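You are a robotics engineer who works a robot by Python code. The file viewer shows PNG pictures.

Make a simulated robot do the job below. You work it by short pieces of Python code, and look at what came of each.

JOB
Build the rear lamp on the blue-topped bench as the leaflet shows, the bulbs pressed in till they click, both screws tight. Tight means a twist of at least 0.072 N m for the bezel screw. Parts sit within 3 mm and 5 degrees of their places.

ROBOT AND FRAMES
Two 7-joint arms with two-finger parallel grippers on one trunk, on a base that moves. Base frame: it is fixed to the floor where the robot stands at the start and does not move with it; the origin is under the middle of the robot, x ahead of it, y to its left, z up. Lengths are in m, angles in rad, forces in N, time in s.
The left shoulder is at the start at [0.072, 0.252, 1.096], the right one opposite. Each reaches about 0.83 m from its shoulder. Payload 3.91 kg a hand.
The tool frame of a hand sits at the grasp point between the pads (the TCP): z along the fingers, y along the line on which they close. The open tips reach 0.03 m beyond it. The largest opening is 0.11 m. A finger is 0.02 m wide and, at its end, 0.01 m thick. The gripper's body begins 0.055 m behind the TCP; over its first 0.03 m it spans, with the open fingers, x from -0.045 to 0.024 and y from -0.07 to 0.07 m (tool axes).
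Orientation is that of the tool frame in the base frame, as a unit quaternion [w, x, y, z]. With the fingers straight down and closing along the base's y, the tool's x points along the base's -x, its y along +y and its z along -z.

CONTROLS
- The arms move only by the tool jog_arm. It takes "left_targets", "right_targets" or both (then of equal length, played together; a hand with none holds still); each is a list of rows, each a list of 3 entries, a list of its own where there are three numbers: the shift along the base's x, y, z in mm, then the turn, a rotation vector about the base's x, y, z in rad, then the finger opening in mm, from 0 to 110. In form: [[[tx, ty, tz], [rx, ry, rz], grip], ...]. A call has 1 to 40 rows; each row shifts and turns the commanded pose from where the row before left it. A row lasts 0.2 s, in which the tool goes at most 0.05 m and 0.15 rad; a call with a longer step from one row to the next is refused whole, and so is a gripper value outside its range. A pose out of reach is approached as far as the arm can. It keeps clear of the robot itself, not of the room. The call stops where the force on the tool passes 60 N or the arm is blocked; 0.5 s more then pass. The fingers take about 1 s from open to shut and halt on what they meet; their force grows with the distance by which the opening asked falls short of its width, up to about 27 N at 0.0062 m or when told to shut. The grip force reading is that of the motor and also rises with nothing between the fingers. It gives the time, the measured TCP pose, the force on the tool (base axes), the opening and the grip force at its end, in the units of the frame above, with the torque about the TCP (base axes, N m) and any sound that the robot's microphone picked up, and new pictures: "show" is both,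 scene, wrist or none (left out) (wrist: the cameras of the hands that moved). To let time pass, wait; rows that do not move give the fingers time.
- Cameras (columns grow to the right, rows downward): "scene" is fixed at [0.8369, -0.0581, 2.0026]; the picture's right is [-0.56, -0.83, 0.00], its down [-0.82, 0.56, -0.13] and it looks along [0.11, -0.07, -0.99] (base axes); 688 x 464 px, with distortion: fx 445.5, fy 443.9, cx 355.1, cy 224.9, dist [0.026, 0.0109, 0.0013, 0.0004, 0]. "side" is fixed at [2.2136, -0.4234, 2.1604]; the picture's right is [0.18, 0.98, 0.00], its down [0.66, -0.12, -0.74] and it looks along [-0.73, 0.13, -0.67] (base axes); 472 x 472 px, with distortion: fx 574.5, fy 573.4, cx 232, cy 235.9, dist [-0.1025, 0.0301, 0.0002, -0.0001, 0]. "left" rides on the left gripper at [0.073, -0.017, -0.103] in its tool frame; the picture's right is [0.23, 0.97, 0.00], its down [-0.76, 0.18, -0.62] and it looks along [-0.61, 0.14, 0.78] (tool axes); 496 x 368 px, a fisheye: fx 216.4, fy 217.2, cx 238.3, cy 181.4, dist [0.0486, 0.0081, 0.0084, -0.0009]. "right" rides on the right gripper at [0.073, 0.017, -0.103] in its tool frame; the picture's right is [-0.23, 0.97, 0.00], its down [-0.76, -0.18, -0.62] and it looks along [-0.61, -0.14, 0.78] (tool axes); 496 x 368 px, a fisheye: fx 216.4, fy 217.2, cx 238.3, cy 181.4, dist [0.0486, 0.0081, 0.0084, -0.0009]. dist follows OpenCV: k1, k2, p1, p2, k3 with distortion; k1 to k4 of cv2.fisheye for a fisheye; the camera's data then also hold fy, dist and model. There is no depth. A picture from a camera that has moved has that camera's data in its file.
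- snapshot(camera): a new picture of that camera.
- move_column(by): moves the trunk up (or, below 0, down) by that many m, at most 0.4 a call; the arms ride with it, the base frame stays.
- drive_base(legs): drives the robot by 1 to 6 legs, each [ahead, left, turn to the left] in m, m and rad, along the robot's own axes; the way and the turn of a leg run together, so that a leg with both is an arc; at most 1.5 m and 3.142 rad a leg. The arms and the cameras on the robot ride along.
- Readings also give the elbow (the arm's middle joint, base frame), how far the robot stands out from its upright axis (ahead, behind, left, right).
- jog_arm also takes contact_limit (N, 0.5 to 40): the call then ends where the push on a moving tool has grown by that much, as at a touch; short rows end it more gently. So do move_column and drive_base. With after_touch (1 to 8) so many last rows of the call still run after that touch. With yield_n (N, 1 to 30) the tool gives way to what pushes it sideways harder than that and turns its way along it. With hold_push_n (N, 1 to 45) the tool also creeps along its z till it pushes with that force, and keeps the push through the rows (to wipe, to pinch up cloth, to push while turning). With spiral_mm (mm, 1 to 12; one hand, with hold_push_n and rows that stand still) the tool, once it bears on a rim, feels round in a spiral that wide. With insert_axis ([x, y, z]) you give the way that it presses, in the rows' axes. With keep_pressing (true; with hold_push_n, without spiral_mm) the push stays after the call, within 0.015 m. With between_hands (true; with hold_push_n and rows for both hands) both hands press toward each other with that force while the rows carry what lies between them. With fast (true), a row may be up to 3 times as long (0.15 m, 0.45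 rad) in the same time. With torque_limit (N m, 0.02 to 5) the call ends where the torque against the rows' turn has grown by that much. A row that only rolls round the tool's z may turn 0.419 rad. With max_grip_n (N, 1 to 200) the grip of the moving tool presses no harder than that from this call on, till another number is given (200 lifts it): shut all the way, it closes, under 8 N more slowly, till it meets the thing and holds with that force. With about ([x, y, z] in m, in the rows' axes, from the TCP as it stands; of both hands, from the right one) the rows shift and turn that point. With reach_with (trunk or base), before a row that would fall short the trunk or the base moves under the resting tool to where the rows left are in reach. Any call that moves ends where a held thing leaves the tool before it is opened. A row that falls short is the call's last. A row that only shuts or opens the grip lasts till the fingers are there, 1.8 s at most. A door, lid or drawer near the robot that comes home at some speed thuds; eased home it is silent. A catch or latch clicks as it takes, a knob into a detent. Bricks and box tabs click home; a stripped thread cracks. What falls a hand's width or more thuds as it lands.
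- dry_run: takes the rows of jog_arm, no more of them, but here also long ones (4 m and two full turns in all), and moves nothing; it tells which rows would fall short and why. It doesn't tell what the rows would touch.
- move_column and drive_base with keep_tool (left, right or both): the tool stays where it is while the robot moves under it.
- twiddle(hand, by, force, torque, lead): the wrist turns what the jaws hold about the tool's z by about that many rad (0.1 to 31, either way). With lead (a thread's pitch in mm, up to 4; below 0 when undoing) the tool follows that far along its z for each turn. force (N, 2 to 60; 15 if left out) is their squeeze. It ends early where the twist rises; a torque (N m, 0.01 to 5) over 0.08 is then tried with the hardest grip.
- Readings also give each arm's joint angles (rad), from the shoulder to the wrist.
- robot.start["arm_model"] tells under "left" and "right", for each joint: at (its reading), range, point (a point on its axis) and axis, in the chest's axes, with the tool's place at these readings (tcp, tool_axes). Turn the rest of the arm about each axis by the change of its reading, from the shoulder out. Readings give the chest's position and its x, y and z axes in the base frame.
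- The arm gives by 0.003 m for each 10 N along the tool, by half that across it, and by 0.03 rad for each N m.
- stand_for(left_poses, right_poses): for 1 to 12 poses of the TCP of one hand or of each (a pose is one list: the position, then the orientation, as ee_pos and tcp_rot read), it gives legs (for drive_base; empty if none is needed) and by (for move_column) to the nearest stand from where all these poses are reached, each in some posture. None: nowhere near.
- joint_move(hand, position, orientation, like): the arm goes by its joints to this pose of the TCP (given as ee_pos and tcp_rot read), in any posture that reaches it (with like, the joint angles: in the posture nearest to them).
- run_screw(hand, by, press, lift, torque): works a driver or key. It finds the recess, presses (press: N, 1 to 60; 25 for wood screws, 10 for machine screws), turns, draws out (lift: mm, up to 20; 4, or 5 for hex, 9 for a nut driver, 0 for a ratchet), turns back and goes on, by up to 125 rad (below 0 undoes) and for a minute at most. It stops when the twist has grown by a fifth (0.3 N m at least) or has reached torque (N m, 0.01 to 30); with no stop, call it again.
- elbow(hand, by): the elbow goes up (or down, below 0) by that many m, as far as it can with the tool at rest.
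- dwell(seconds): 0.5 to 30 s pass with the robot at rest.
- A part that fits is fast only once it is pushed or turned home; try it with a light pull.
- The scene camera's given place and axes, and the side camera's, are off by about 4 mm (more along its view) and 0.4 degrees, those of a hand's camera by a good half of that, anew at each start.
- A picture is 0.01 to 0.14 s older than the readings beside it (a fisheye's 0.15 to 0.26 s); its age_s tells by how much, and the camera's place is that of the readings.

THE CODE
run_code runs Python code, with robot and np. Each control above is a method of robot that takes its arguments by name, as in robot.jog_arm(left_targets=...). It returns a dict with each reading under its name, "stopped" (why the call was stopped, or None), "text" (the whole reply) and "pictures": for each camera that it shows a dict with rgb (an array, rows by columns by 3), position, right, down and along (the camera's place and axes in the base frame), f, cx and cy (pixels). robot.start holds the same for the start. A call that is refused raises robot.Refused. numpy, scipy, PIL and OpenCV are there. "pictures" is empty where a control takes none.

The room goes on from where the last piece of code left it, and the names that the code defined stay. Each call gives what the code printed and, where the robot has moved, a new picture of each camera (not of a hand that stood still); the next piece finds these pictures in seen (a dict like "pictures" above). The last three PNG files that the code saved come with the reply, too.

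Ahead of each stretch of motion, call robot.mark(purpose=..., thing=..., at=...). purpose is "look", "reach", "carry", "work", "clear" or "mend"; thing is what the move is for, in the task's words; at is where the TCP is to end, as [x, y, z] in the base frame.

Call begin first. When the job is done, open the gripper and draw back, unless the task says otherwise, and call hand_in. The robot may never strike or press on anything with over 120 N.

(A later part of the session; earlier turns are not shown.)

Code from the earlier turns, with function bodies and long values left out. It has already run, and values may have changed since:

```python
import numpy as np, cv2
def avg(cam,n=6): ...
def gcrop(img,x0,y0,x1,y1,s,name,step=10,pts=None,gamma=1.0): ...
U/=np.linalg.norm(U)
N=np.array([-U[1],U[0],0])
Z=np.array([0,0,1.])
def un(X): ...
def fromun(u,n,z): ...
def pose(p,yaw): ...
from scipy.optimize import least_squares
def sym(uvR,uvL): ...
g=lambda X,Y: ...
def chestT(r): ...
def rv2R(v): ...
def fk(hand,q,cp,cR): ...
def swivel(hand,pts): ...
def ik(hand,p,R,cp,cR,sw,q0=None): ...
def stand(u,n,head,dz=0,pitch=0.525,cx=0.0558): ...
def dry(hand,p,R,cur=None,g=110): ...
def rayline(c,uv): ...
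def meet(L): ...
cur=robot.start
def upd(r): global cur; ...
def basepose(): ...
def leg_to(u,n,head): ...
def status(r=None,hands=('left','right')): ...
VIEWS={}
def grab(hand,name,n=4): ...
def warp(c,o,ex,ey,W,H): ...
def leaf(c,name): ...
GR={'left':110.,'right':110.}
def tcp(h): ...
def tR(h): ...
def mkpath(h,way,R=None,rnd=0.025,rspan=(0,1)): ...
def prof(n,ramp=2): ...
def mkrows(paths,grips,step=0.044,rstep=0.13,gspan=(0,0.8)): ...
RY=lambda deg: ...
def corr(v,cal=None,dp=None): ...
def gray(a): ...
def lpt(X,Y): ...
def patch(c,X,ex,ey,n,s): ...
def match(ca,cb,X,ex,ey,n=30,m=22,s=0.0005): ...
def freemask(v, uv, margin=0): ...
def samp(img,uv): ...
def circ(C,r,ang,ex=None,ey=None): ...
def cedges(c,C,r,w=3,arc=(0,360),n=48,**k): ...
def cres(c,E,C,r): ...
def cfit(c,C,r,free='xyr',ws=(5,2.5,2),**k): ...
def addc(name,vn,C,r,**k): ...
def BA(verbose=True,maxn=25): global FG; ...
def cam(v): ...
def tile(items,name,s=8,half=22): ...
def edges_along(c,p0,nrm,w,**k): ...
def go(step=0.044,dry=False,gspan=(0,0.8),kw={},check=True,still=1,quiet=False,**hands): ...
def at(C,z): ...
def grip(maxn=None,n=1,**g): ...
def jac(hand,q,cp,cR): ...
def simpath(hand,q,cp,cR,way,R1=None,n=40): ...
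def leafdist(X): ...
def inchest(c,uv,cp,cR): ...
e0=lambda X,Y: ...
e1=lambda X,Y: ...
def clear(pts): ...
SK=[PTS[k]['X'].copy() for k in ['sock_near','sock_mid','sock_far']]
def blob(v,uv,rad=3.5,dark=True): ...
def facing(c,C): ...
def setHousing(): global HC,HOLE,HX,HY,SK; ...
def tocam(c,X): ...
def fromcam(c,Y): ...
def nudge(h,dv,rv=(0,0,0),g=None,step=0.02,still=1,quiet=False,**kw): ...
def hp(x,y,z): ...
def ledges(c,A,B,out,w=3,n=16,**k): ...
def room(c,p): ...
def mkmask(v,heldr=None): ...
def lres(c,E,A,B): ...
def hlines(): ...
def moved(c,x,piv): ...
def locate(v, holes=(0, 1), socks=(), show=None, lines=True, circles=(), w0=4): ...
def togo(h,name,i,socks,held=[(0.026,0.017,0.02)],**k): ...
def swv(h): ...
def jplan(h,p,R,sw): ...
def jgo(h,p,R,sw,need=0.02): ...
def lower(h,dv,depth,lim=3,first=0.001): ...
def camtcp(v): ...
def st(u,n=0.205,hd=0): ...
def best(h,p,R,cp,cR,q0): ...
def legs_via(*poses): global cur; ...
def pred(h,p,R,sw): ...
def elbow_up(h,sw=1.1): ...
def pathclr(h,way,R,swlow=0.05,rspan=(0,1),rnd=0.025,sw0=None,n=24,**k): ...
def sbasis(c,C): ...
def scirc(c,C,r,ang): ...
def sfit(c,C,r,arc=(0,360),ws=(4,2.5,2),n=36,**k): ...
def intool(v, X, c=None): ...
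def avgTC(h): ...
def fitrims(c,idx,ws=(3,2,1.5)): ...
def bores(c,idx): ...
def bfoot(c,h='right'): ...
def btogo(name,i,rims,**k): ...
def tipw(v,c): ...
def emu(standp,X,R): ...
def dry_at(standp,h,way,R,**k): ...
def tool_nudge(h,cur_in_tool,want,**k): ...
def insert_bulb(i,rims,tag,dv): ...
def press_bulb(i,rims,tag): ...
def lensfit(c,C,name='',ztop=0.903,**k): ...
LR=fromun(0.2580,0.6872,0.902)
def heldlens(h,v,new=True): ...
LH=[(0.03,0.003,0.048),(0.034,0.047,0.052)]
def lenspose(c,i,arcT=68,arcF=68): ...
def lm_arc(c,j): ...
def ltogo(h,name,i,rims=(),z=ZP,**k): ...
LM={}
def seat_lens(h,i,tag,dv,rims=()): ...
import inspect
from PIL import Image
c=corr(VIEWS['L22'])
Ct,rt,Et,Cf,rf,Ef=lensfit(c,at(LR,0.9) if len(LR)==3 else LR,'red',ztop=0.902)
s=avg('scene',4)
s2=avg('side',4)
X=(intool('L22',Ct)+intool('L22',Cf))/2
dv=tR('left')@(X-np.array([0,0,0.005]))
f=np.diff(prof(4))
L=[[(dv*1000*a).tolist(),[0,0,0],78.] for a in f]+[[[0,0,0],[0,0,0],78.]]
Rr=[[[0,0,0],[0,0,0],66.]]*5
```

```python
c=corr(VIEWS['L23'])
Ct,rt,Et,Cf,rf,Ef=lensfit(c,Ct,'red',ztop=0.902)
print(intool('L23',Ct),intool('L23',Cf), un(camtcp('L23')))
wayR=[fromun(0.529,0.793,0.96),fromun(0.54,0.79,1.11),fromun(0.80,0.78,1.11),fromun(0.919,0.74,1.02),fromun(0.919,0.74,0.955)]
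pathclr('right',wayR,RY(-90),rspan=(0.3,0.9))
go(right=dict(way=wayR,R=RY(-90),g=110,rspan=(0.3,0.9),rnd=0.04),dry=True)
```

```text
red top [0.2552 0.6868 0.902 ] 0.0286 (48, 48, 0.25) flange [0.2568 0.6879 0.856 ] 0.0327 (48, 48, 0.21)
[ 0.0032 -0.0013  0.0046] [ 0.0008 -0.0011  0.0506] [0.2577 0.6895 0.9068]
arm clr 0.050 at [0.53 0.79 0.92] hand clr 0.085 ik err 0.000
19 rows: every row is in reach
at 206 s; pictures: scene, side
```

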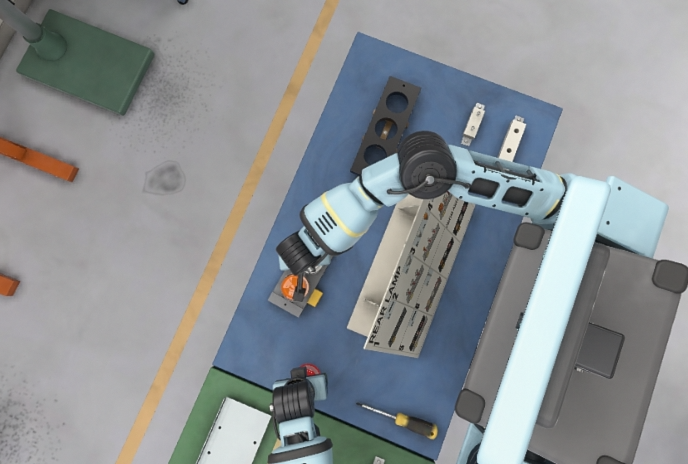

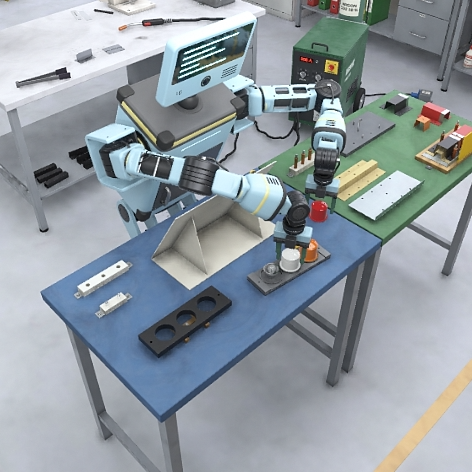

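```python
grip(maxn=12,n=2,left=0)
heldlens('left','L24')
for zc in (1.0,1.03,1.06):
  for yaw in (-60,-45,-30,-75):
    wayL=[at(tcp('left'),0.96),fromun(0.30,0.72,zc),fromun(0.55,0.79,zc),fromun(0.6064,0.7815,zc)]
    print(zc,yaw,end=' ');pathclr('left',wayL,RY(yaw))
for yaw in (-30,-45,-60,-75,-90):
    print(yaw,[np.round(pred('left',at(SK[2],0.92),RY(yaw),sw),3) for sw in (0.1,0.5,0.8,1.1)])
```

```text
t 208.0 stopped None base [0.5525 0.2507] hd 0.003 chest z 1.1741
left tcp [0.257  0.6901 0.9065] rv [-0.006  0.002 -1.046] F [0.3, 1.4, 0.0] w 0.0574 g 10.5 sw 0.15 clr 0.124 q [ 2.02  1.04 -1.83  2.01  1.48 -1.36 -0.06]
  > left joints allow a turn about the tool's z of: [2.793, -2.967]
  > stops so far: 2
L24 flange in tool [-0.0001  0.0001  0.0535] dz -0.0023 -0.0
1.0 -60 arm clr 0.037 at [0.61 0.78 1.  ] hand clr 0.059 ik err 0.000
1.0 -45 arm clr 0.037 at [0.61 0.78 1.  ] hand clr 0.059 ik err 0.000
1.0 -30 arm clr 0.037 at [0.61 0.78 1.  ] hand clr 0.060 ik err 0.000
1.0 -75 arm clr 0.037 at [0.61 0.78 1.  ] hand clr 0.060 ik err 0.000
1.03 -60 arm clr 0.046 at [0.61 0.78 1.03] hand clr 0.063 ik err 0.000
1.03 -45 arm clr 0.046 at [0.61 0.78 1.03] hand clr 0.064 ik err 0.000
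1.03 -30 arm clr 0.046 at [0.61 0.78 1.03] hand clr 0.064 ik err 0.000
1.03 -75 arm clr 0.046 at [0.61 0.78 1.03] hand clr 0.065 ik err 0.000
1.06 -60 arm clr 0.056 at [0.61 0.78 1.06] hand clr 0.068 ik err 0.000
1.06 -45 arm clr 0.056 at [0.61 0.78 1.06] hand clr 0.067 ik err 0.000
1.06 -30 arm clr 0.056 at [0.61 0.78 1.06] hand clr 0.069 ik err 0.000
1.06 -75 arm clr 0.056 at [0.61 0.78 1.06] hand clr 0.069 ik err 0.000
-30 [array([0.016, 1.151, 0.1  , 0.   ]), array([0.039, 1.207, 0.5  , 0.   ]), array([0.044, 1.243, 0.8  , 0.   ]), array([0.046, 1.268, 1.1  , 0.   ])]
-45 [array([0.016, 1.151, 0.1  , 0.   ]), array([0.039, 1.207, 0.5  , 0.   ]), array([0.044, 1.243, 0.8  , 0.   ]), array([0.046, 1.268, 1.1  , 0.   ])]
-60 [array([0.016, 1.151, 0.1  , 0.   ]), array([0.039, 1.207, 0.5  , 0.   ]), array([0.044, 1.243, 0.8  , 0.   ]), array([0.046, 1.268, 1.1  , 0.   ])]
-75 [array([0.016, 1.151, 0.1  , 0.   ]), array([0.039, 1.207, 0.5  , 0.   ]), array([0.044, 1.243, 0.8  , 0.   ]), array([0.046, 1.268, 1.1  , 0.   ])]
-90 [array([0.016, 1.151, 0.1  , 0.   ]), array([0.039, 1.207, 0.5  , 0.   ]), array([0.044, 1.243, 0.8  , 0.   ]), array([0.046, 1.268, 1.1  , 0.   ])]
at 208 s; pictures: scene, left, side
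```

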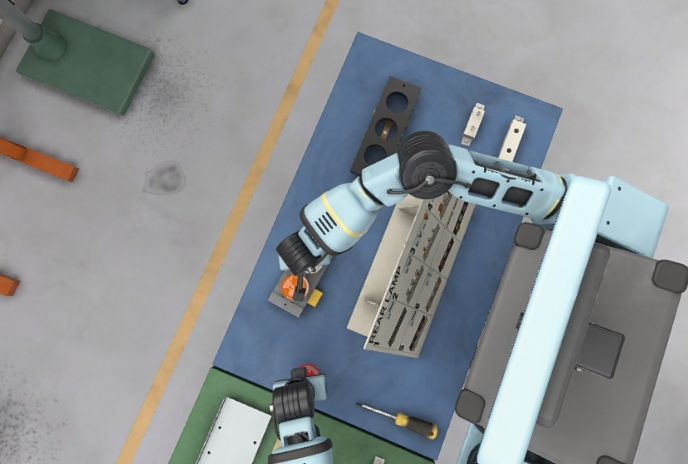

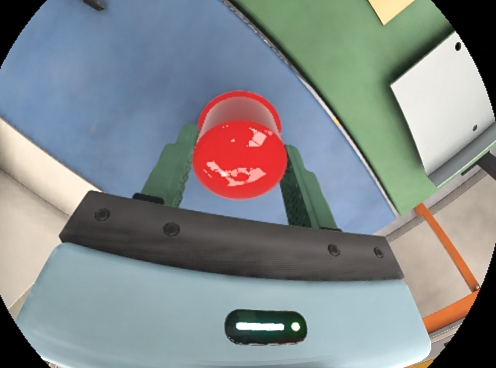

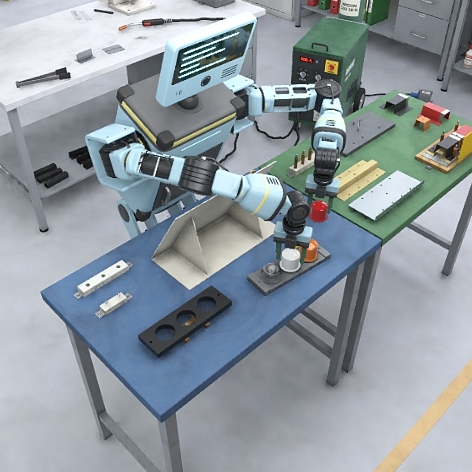

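```python
wayL=[at(tcp('left'),0.96),fromun(0.29,0.715,1.02),fromun(0.53,0.785,1.03),fromun(0.6064,0.7815,1.0)]
pathclr('left',wayL,RY(-60))
robot.mark(purpose='carry',thing='red lens',at=wayL[-1].tolist())
go(left=dict(way=wayL,R=RY(-60),rnd=0.04),right=dict(way=wayR,R=RY(-90),g=110,rspan=(0.3,0.9),rnd=0.04),gspan=(0.3,0.9),still=2)
```

```text
arm clr 0.037 at [0.61 0.78 1.  ] hand clr 0.061 ik err 0.000
t 212.1 stopped None base [0.5525 0.2507] hd 0.003 chest z 1.1735
left tcp [0.6061 0.7777 1.0023] rv [ 0.002  0.006 -1.044] F [0.3, 0.0, -0.3] w 0.0574 g 10.6 sw 0.16 clr 0.048 q [ 2.11 -0.02 -1.68  1.18  1.72 -1.52  0.14]
right tcp [0.9196 0.7412 0.9522] rv [-0.005 -0.001 -1.569] F [0.2, 0.5, 0.6] w 0.1076 g 0.1 sw 0.31 clr 0.093 q [ 2.38  1.04 -2.16  1.77 -1.42  1.3  -0.92]
  > left joints allow a turn about the tool's z of: [3.142, -2.967]
  > right joints allow a turn about the tool's z of: [3.84, -2.094]
  > stops so far: 2
at 212 s; pictures: scene, right, left, side
```

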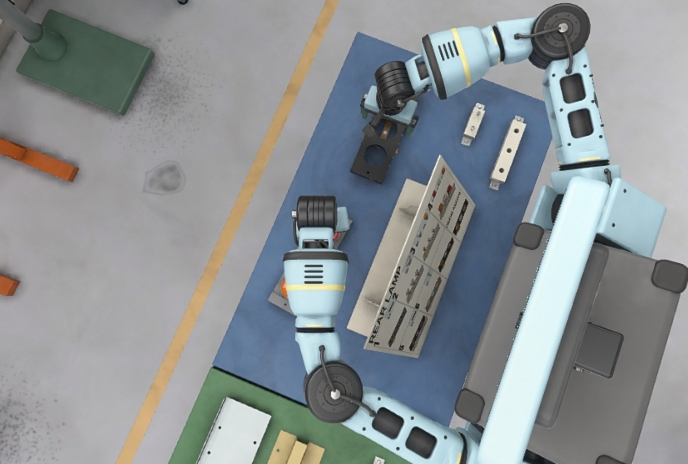

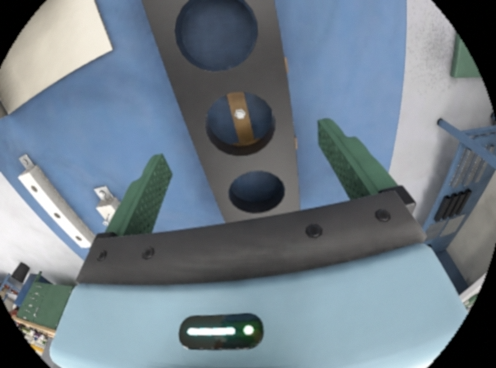

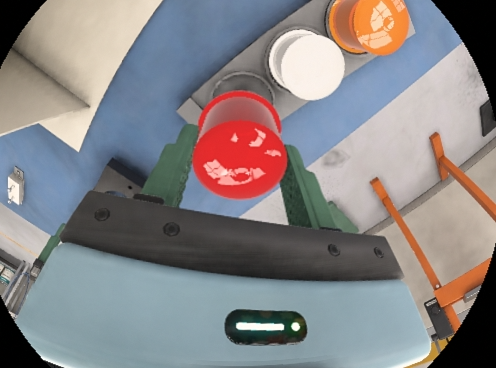

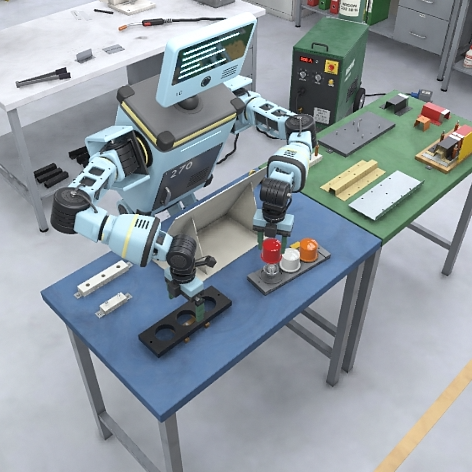

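```python
robot.mark(purpose='carry',thing='red lens',at=at(SK[2],0.92).tolist())
elbow_up('left',0.8)
print(LM.keys(),LH)
dv,c=ltogo('left','L25',2,rims=(0,1),show='a.png')
```

```text
t 213.8 stopped None base [0.5524 0.2506] hd 0.003 chest z 1.2001
left tcp [0.6069 0.7787 1.0088] rv [ 0.012  0.005 -1.044] F [2.2, -0.4, 2.0] w 0.0574 g 10.2 sw 0.73 clr 0.088 q [ 2.3  -0.14 -2.17  1.14  2.2  -1.19 -0.  ]
  > stops so far: 2
dict_keys([0]) [(0.03, 0.003, 0.048), (0.034, 0.047, 0.052)]
L25 hand is off its reading by [ 0.16 -0.28 -0.09] [-0.5 14.8 -9. ] med res 0.57 n 63
lens 1 [-1.8949  8.3161] 0.0289 (46, 48, 0.29)
to go [ -1.4233   1.5952 -86.6139] axis [ 0.0014 -0.0056  1.    ]
at 214 s; pictures: scene, right, left, side, a.png, b.png
```

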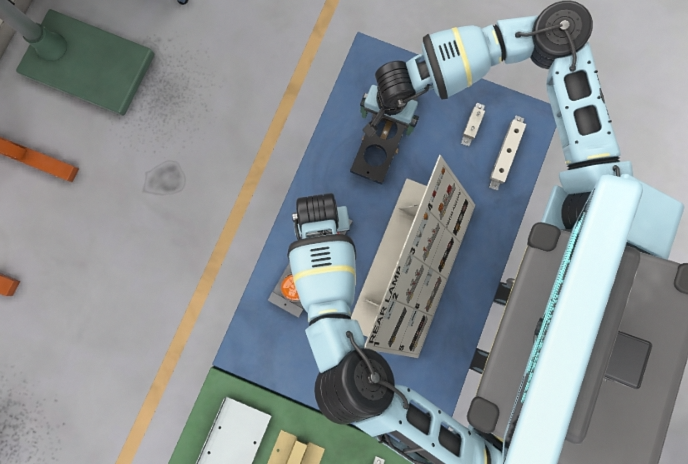

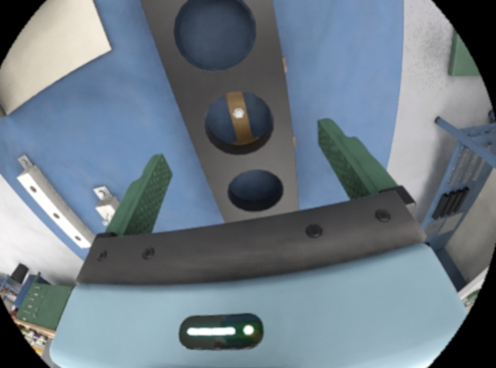

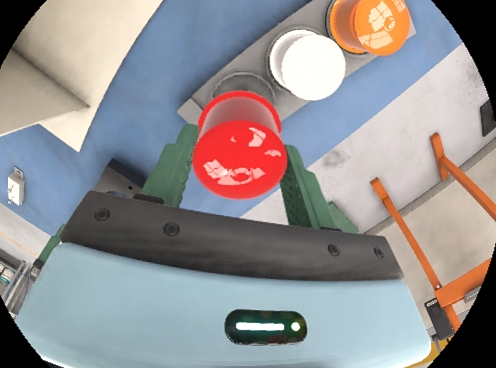

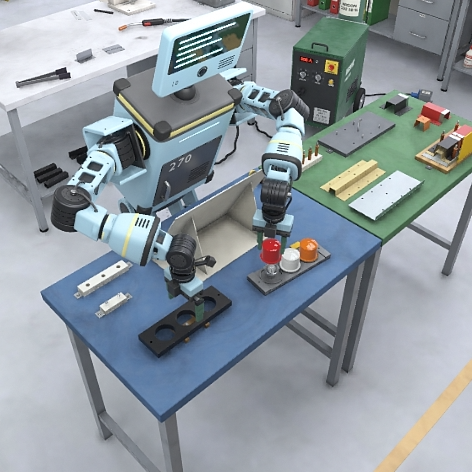

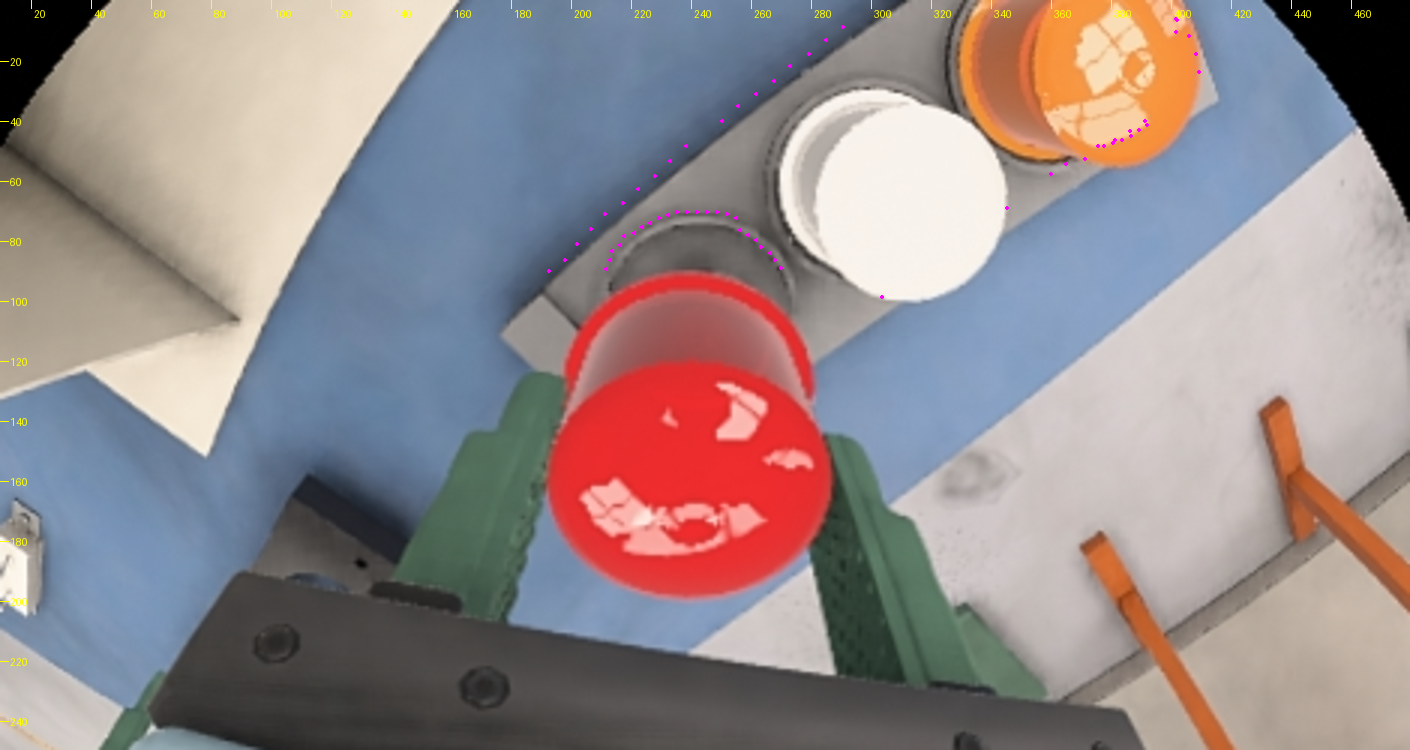

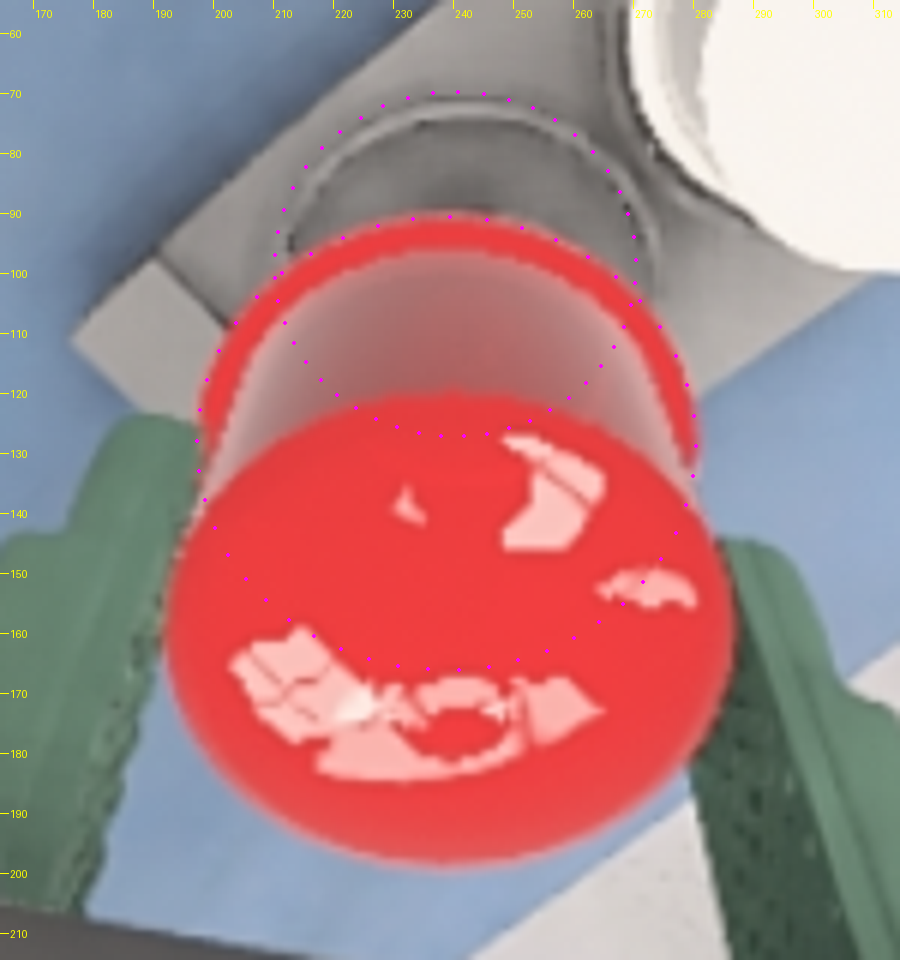

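```python
LM.pop(1,None)
upd(robot.dwell(seconds=0.5));status()
dv,c=ltogo('left','L25',2,rims=(0,),show='a.png')
```

```text
t 214.3 stopped None base [0.5525 0.2507] hd 0.003 chest z 1.1997
left tcp [0.6063 0.7789 1.002 ] rv [ 0.001  0.004 -1.044] F [-0.2, -0.3, -0.3] w 0.0574 g 10.2 sw 0.73 clr 0.084 q [ 2.28 -0.14 -2.17  1.13  2.2  -1.19 -0.01]
right tcp [0.9194 0.7413 0.9538] rv [ 0.006 -0.004 -1.569] F [0.6, 0.2, -0.5] w 0.1076 g 0.0 sw 0.30 clr 0.092 q [ 2.2   1.03 -2.09  1.73 -1.48  1.27 -0.92]
  > stops so far: 2
L25 hand is off its reading by [ 0.65 -0.12  1.13] [ 2.2 -0.1  3.8] med res 0.24 n 80
to go [ -0.8666   3.8476 -80.0318] axis [-0.0023 -0.008   1.    ]
at 214 s; pictures: scene, right, left, side, a.png, b.png
```

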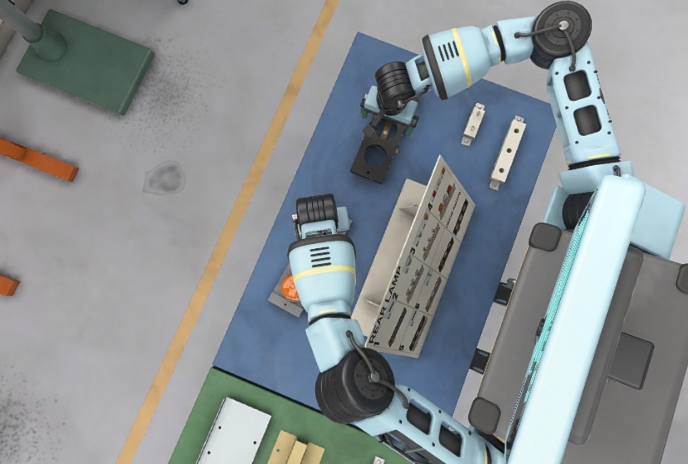

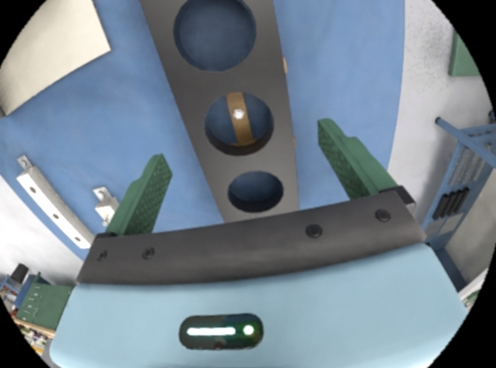

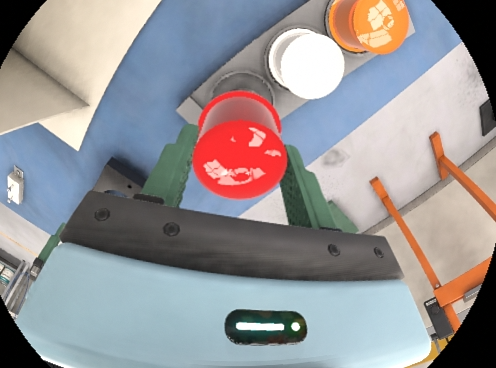

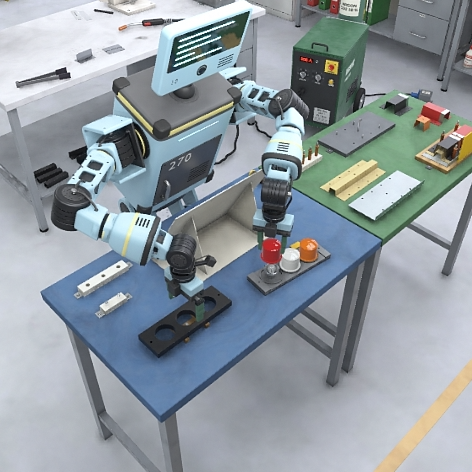

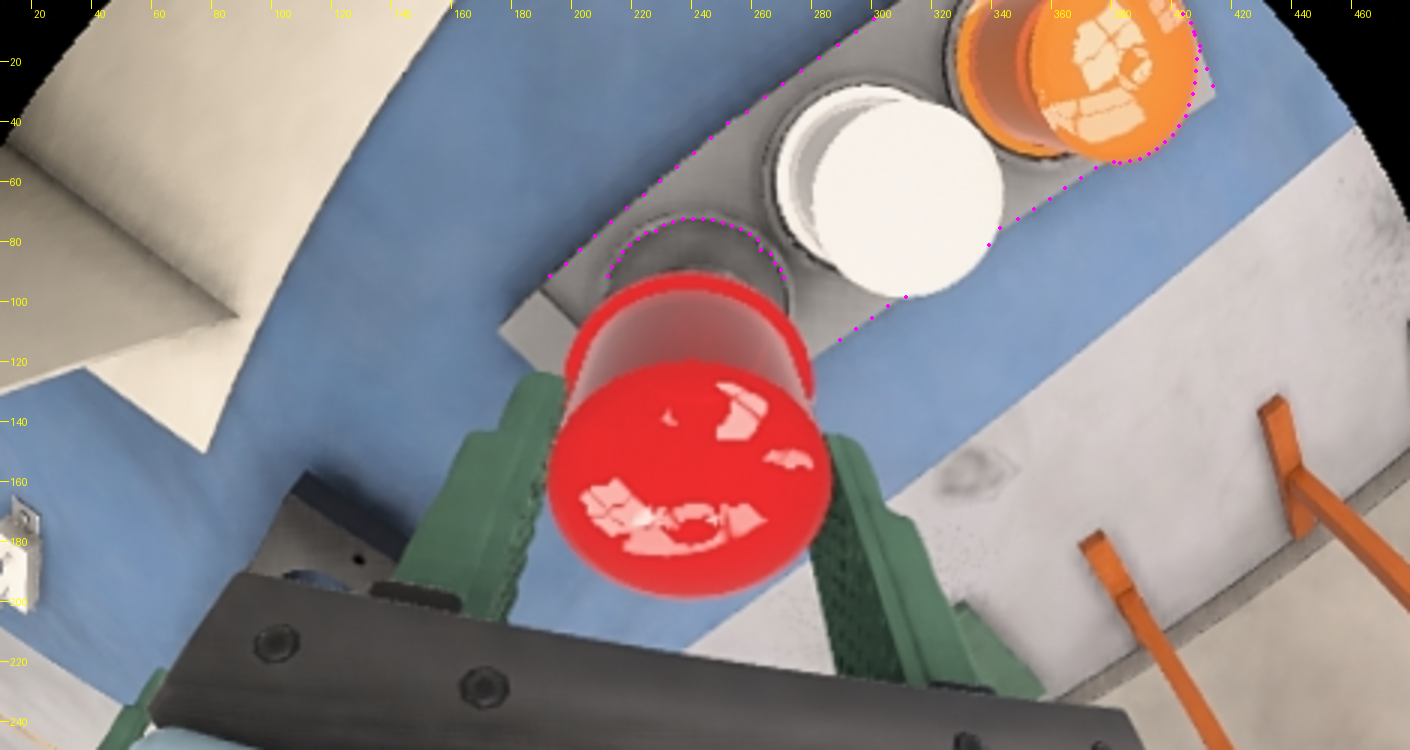

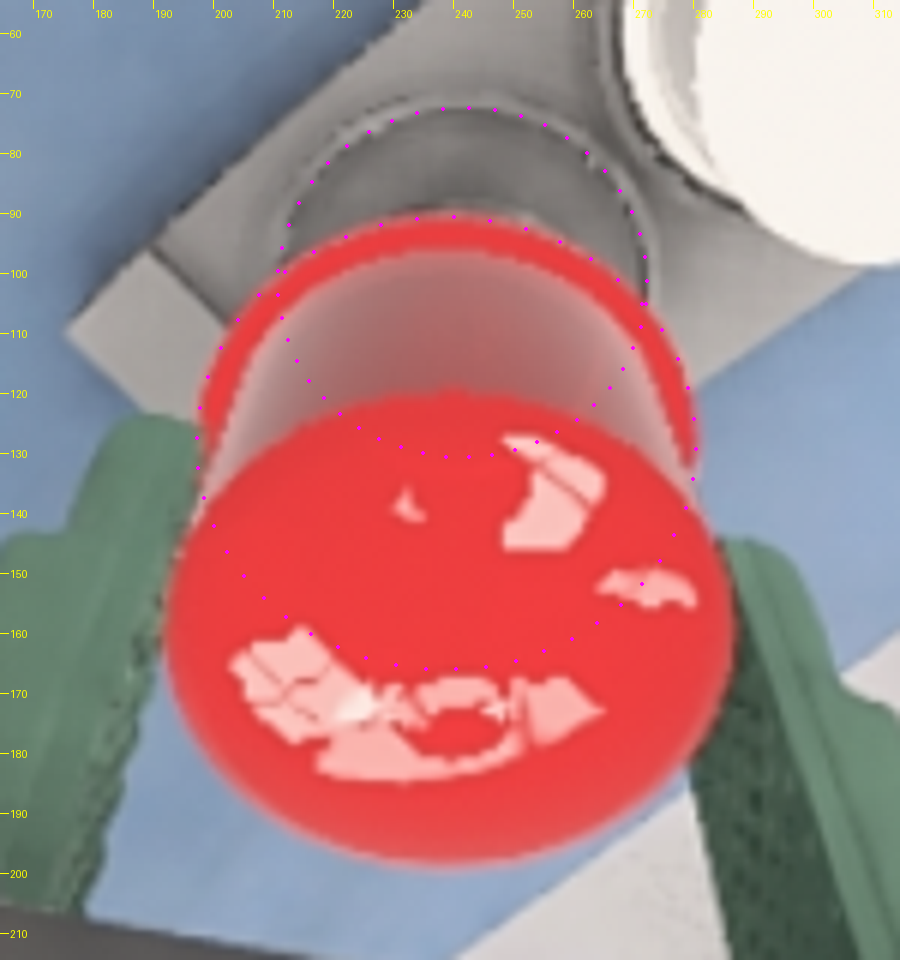

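```python
C,r,E,q=cfit(c,at(SK[1],0.916),0.0289,free='xy',ws=(3,2,1.5),mode='out',arc=lm_arc(c,1));LM[1]=(C,r);print('lens',1,un(C-SK[1])[:2]*1e3,r,q, un(LM[0][0]-SK[0])*1e3)
res=seat_lens('left',2,'L26',dv,rims=(1,))
```

```text
lens 1 [-0.9686 -0.0853] 0.0289 (48, 48, 0.13) [-0.034  -0.5706 35.2793]
t 215.4 stopped None base [0.5525 0.2507] hd 0.003 chest z 1.19
left tcp [0.6048 0.7821 0.9558] rv [ 0.001  0.004 -1.044] F [-0.4, 0.2, -0.1] w 0.0574 g 10.2 sw 0.66 clr 0.058 q [ 2.22 -0.13 -2.15  1.12  2.11 -1.17  0.02]
  > left joints allow a turn about the tool's z of: [2.967, -1.745]
  > stops so far: 2
L26a hand is off its reading by [ 0.39 -0.94  0.49] [ 2.9 -1.5  0.3] med res 0.15 n 75
to go [  0.7753  -0.1696 -35.25  ] axis [-0.0021 -0.0089  1.    ]
t 217.4 stopped None base [0.5525 0.2507] hd 0.003 chest z 1.1918
left tcp [0.6061 0.7836 0.9268] rv [ 0.001  0.004 -1.044] F [-0.3, 0.0, -0.9] w 0.0574 g 10.4 sw 0.61 clr 0.044 q [ 2.14 -0.13 -2.14  1.1   2.04 -1.16  0.03]
  > left joints allow a turn about the tool's z of: [2.967, -2.269]
  > stops so far: 2
L26c hand is off its reading by [ 0.12 -1.73  0.16] [ 0.5 -1.3  2.8] med res 0.15 n 52
to go [-0.515  -0.2616 -5.8498] axis [-0.0047 -0.0074  1.    ]
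t 218.8 stopped None base [0.5525 0.2507] hd 0.003 chest z 1.1918
left tcp [0.6061 0.7825 0.9228] rv [ 0.001  0.004 -1.044] F [0.9, -0.5, -0.7] w 0.0574 g 10.7 sw 0.61 clr 0.042 q [ 2.13 -0.13 -2.14  1.1   2.03 -1.15  0.04]
  > left joints allow a turn about the tool's z of: [2.967, -2.269]
  > stops so far: 2
L26d hand is off its reading by [ 0.12 -1.37  0.42] [ 1.1 -1.   0.1] med res 0.13 n 51
to go [-0.2595  0.2112 -2.0574] axis [-0.0051 -0.009   0.9999]
at 219 s; pictures: scene, left, side, a.png, b.png
```

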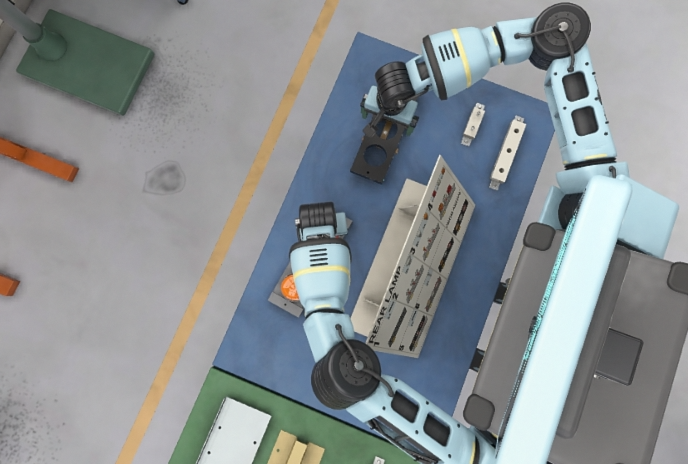

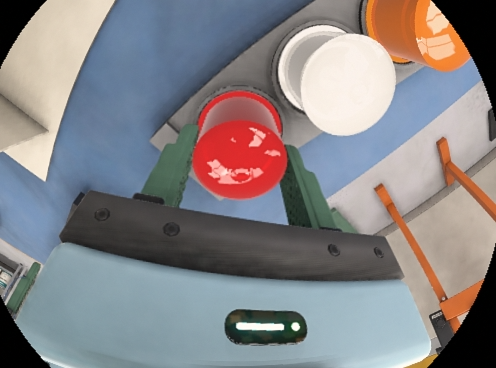

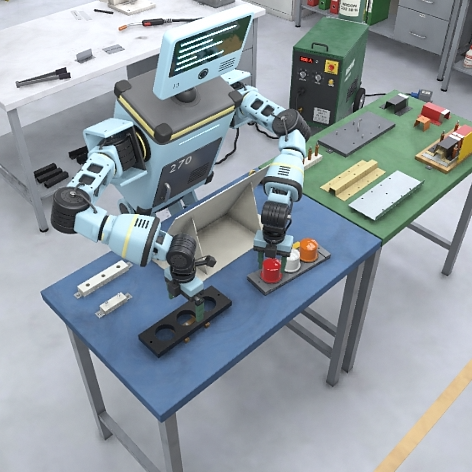

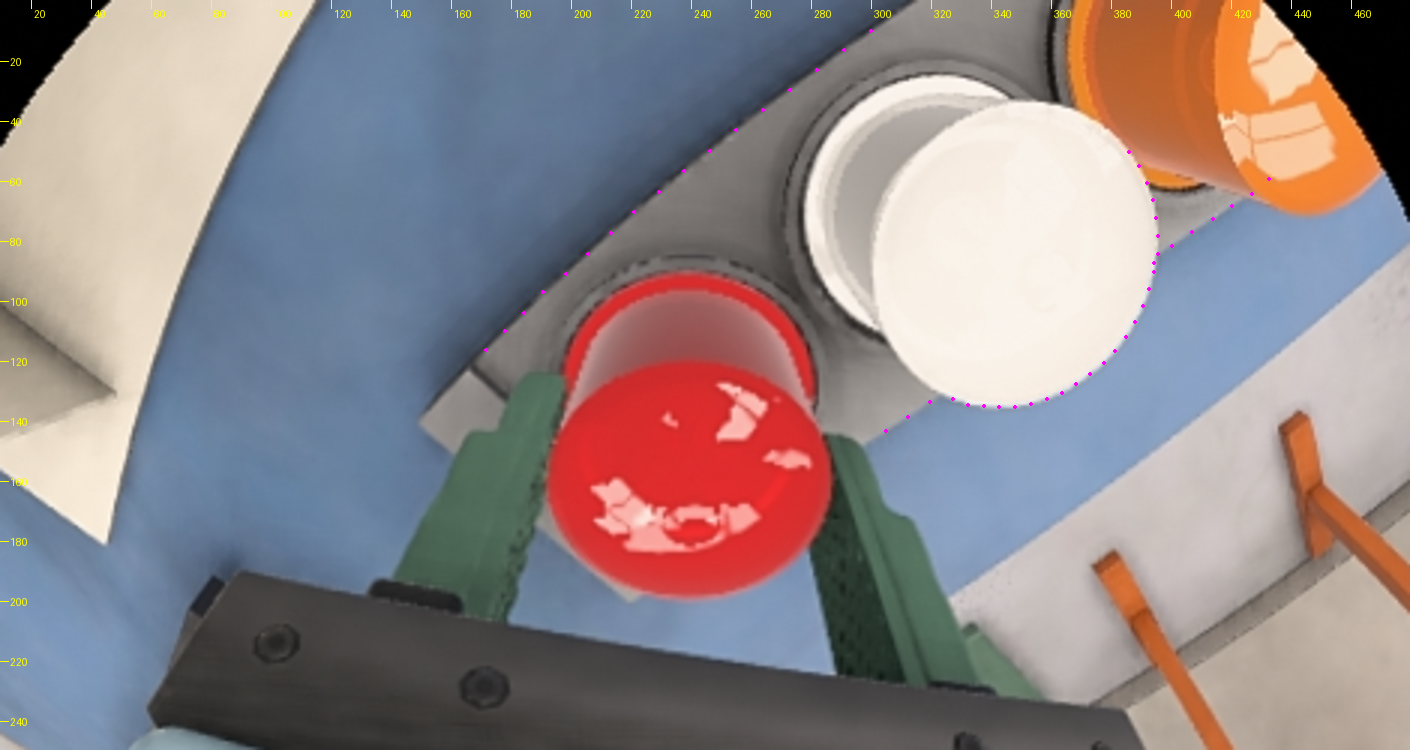

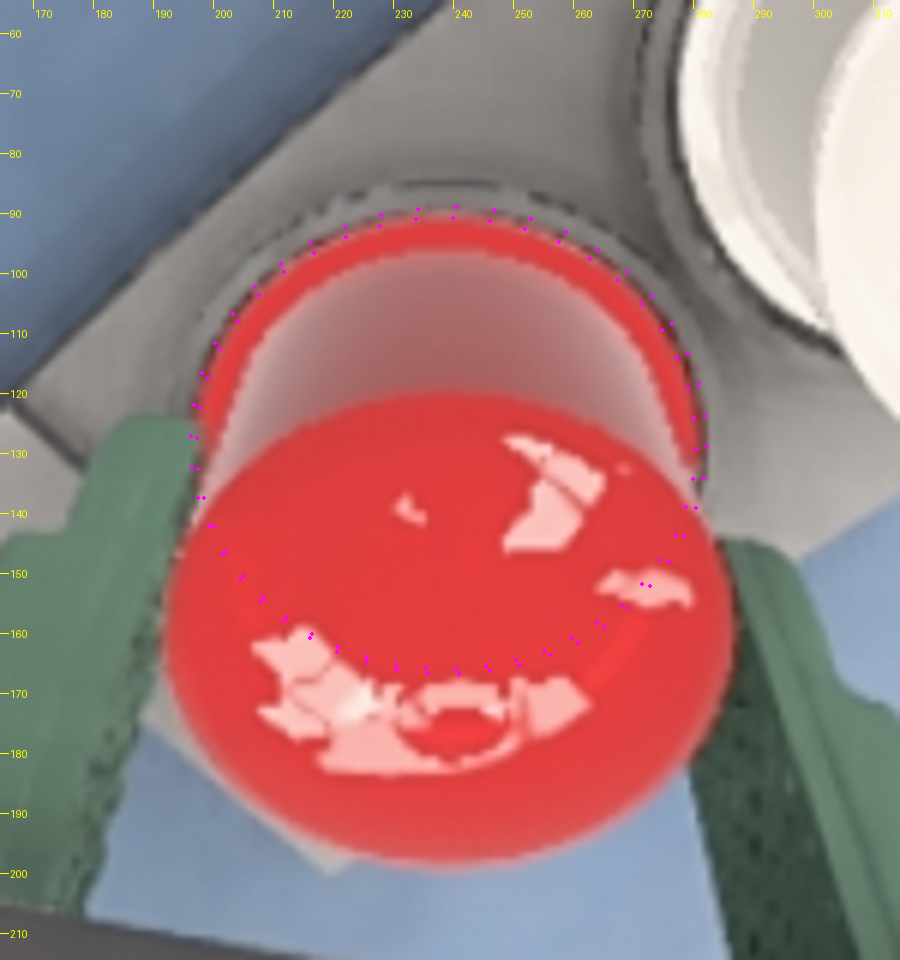

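```python
rows=[[[0,0,-1.0],[0,0,0],0]]*3+[[[0,0,0],[0,0,0],0]]*2
upd(robot.jog_arm(left_targets=rows,contact_limit=6));status(hands=('left',))
if cur['stopped']: upd(robot.dwell(seconds=0.5))
dv,c=ltogo('left','L26e',2,(1,))
```

```text
t 220.0 stopped None base [0.5525 0.2507] hd 0.003 chest z 1.1918
left tcp [0.6057 0.7836 0.9212] rv [ 0.003  0.001 -1.044] F [1.8, -0.1, 4.5] w 0.0574 g 10.4 sw 0.60 clr 0.041 q [ 2.13 -0.13 -2.14  1.1   2.03 -1.15  0.03]
  > left joints allow a turn about the tool's z of: [2.967, -2.269]
  > stops so far: 2
L26e hand is off its reading by [-0.05 -2.39  0.41] [ 0.6 -0.9  0.2] med res 0.11 n 50
to go [-0.2226  0.2519 -0.2653] axis [-0.0061 -0.0067  1.    ]
at 220 s; pictures: scene, side, b.png
```

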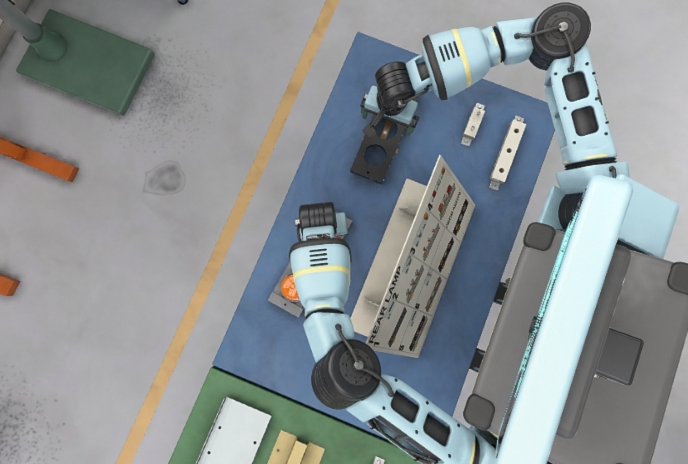

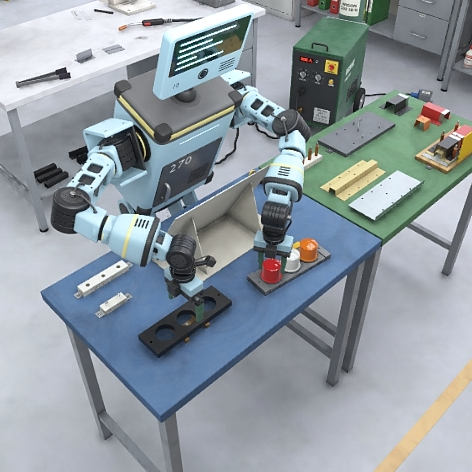

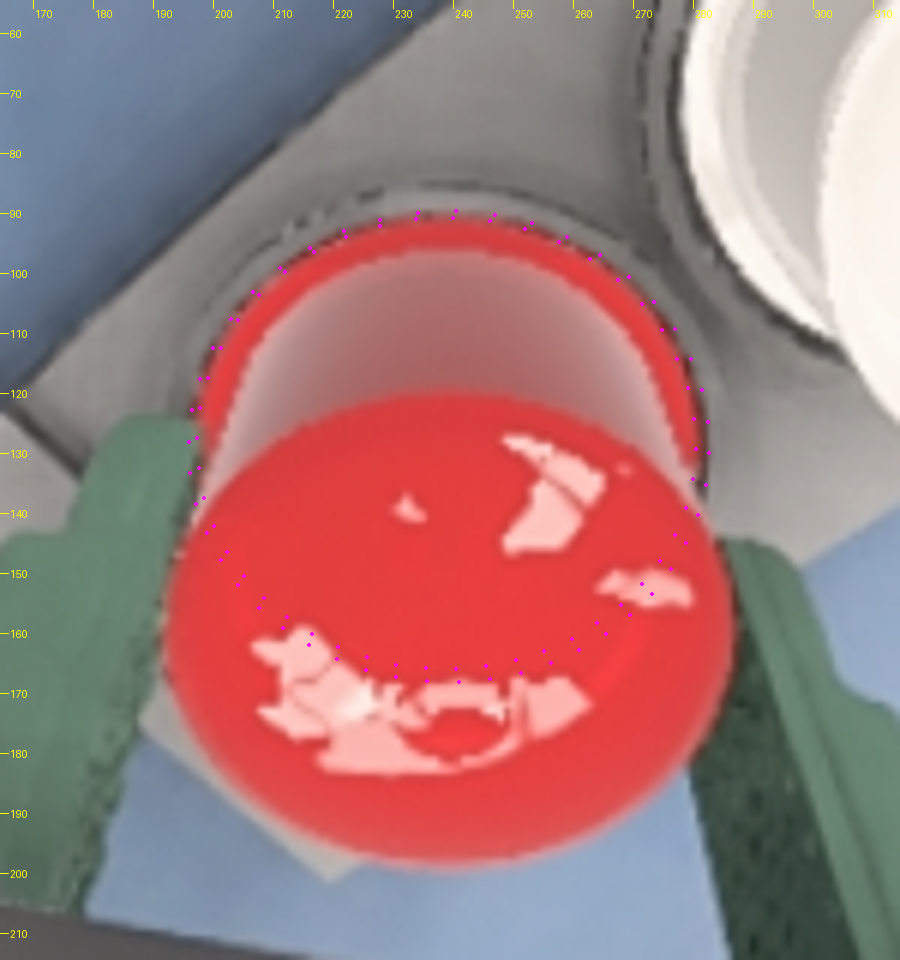

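```python
grab('right','R53',8);c=corr(VIEWS['R53'])
print(un(camtcp('R53')))
gcrop(VIEWS['R53']['rgb'],120,0,360,240,4,'a.png',gamma=0.55)
```

```text
[0.9203 0.7405 0.9525]
at 220 s; pictures: a.png
```

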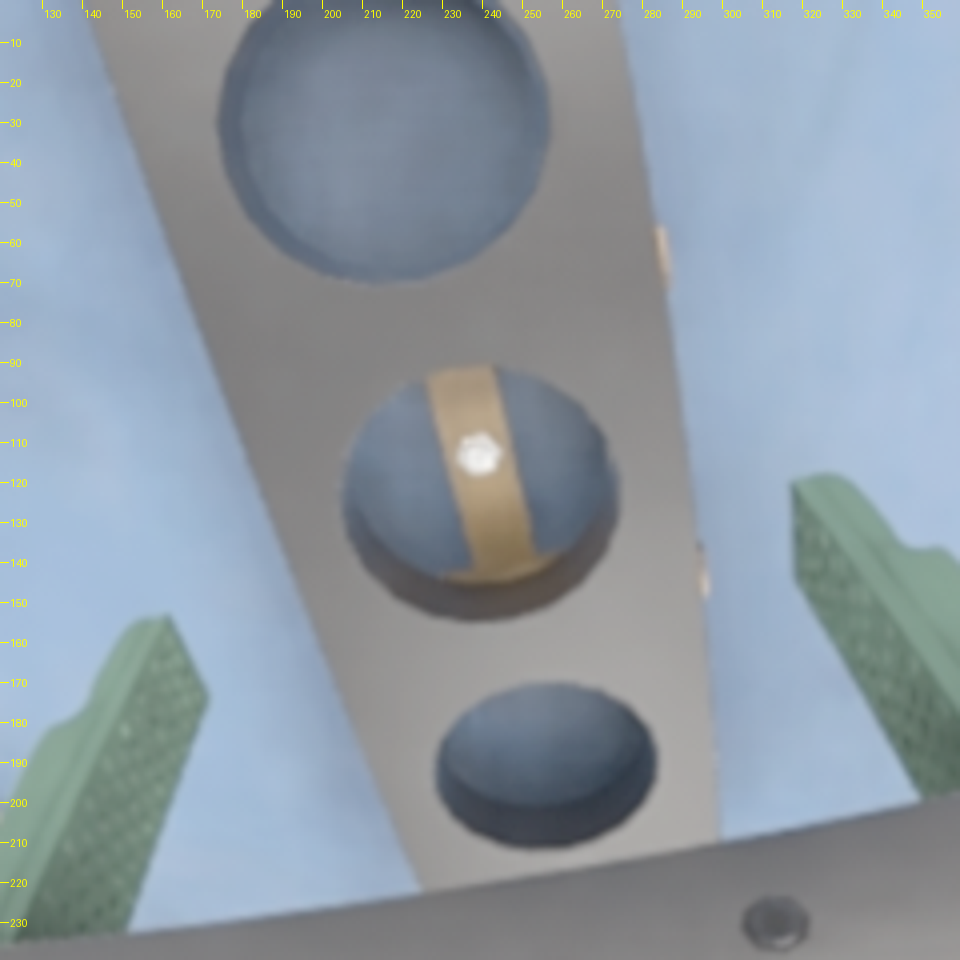

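```python
PITCH=np.linalg.norm(SK[2]-SK[0])/2;print(PITCH)
def bzframe(x):
    C=fromun(x[0],x[1],x[2]);ex=np.cos(x[3])*U+np.sin(x[3])*N;ey=np.cross(Z,ex);return C,ex,ey
mkmask('R53');c=corr(VIEWS['R53'])
x=np.array([0.919,0.7404,0.888,0,0.030,0.0447,0.016])
for w in (5,3,2,2):
    C,ex,ey=bzframe(x);F=[]
    for i in (-1,0,1):
        E=cedges(c,C+i*PITCH*ex,x[4],w,n=48,mode='out');E=E[[room(c,p) for p in E]];F.append(('c',i,E))
    for s in (1,-1):
        E=ledges(c,C-0.12*ex+s*x[5]*ey,C+0.13*ex+s*x[5]*ey,s*ey,w,40,mode='in');F.append(('l',s,E))
    for i in (0,1):
        a=facing(c,C+i*PITCH*ex)
        E=cedges(c,C+i*PITCH*ex-x[6]*Z,x[4],w,n=20,arc=(a+125,a+235),mode='in');F.append(('b',i,E))
    def f(x):
        C,ex,ey=bzframe(x)
        return [cres(c,E,C+i*PITCH*ex,x[4]) if t=='c' else cres(c,E,C+i*PITCH*ex-x[6]*Z,x[4]) if t=='b' else lres(c,E,C-0.12*ex+i*x[5]*ey,C+0.13*ex+i*x[5]*ey) for t,i,E in F]
    x=least_squares(lambda x:np.concatenate(f(x)),x,loss='soft_l1',f_scale=0.3,x_scale=1e-3).x
    print(x,[ (len(r),np.median(np.abs(r)).round(2)) for r in f(x)])
BZ=x.copy()
gcrop(VIEWS['R53']['rgb'],120,0,360,240,4,'a.png',gamma=0.55,pts=np.vstack([E for t,i,E in F]))
```

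```text
0.07730967578109467
[ 0.921   0.7417  0.8867 -0.0011  0.0294  0.0446  0.0192] [(34, np.float64(0.24)), (47, np.float64(0.13)), (35, np.float64(0.17)), (28, np.float64(0.21)), (32, np.float64(0.09)), (20, np.float64(0.1)), (18, np.float64(0.15))]
[ 0.9211  0.7417  0.8865 -0.0015  0.0294  0.0446  0.0191] [(35, np.float64(0.23)), (46, np.float64(0.14)), (34, np.float64(0.17)), (28, np.float64(0.2)), (32, np.float64(0.07)), (20, np.float64(0.09)), (17, np.float64(0.14))]
[ 0.9211  0.7417  0.8865 -0.0014  0.0294  0.0446  0.0191] [(35, np.float64(0.23)), (46, np.float64(0.14)), (34, np.float64(0.17)), (28, np.float64(0.19)), (32, np.float64(0.07)), (20, np.float64(0.06)), (17, np.float64(0.14))]
[ 0.9211  0.7417  0.8865 -0.0014  0.0294  0.0446  0.0191] [(35, np.float64(0.23)), (46, np.float64(0.14)), (34, np.float64(0.17)), (28, np.float64(0.19)), (32, np.float64(0.07)), (20, np.float64(0.06)), (17, np.float64(0.14))]
at 220 s; pictures: a.png
```

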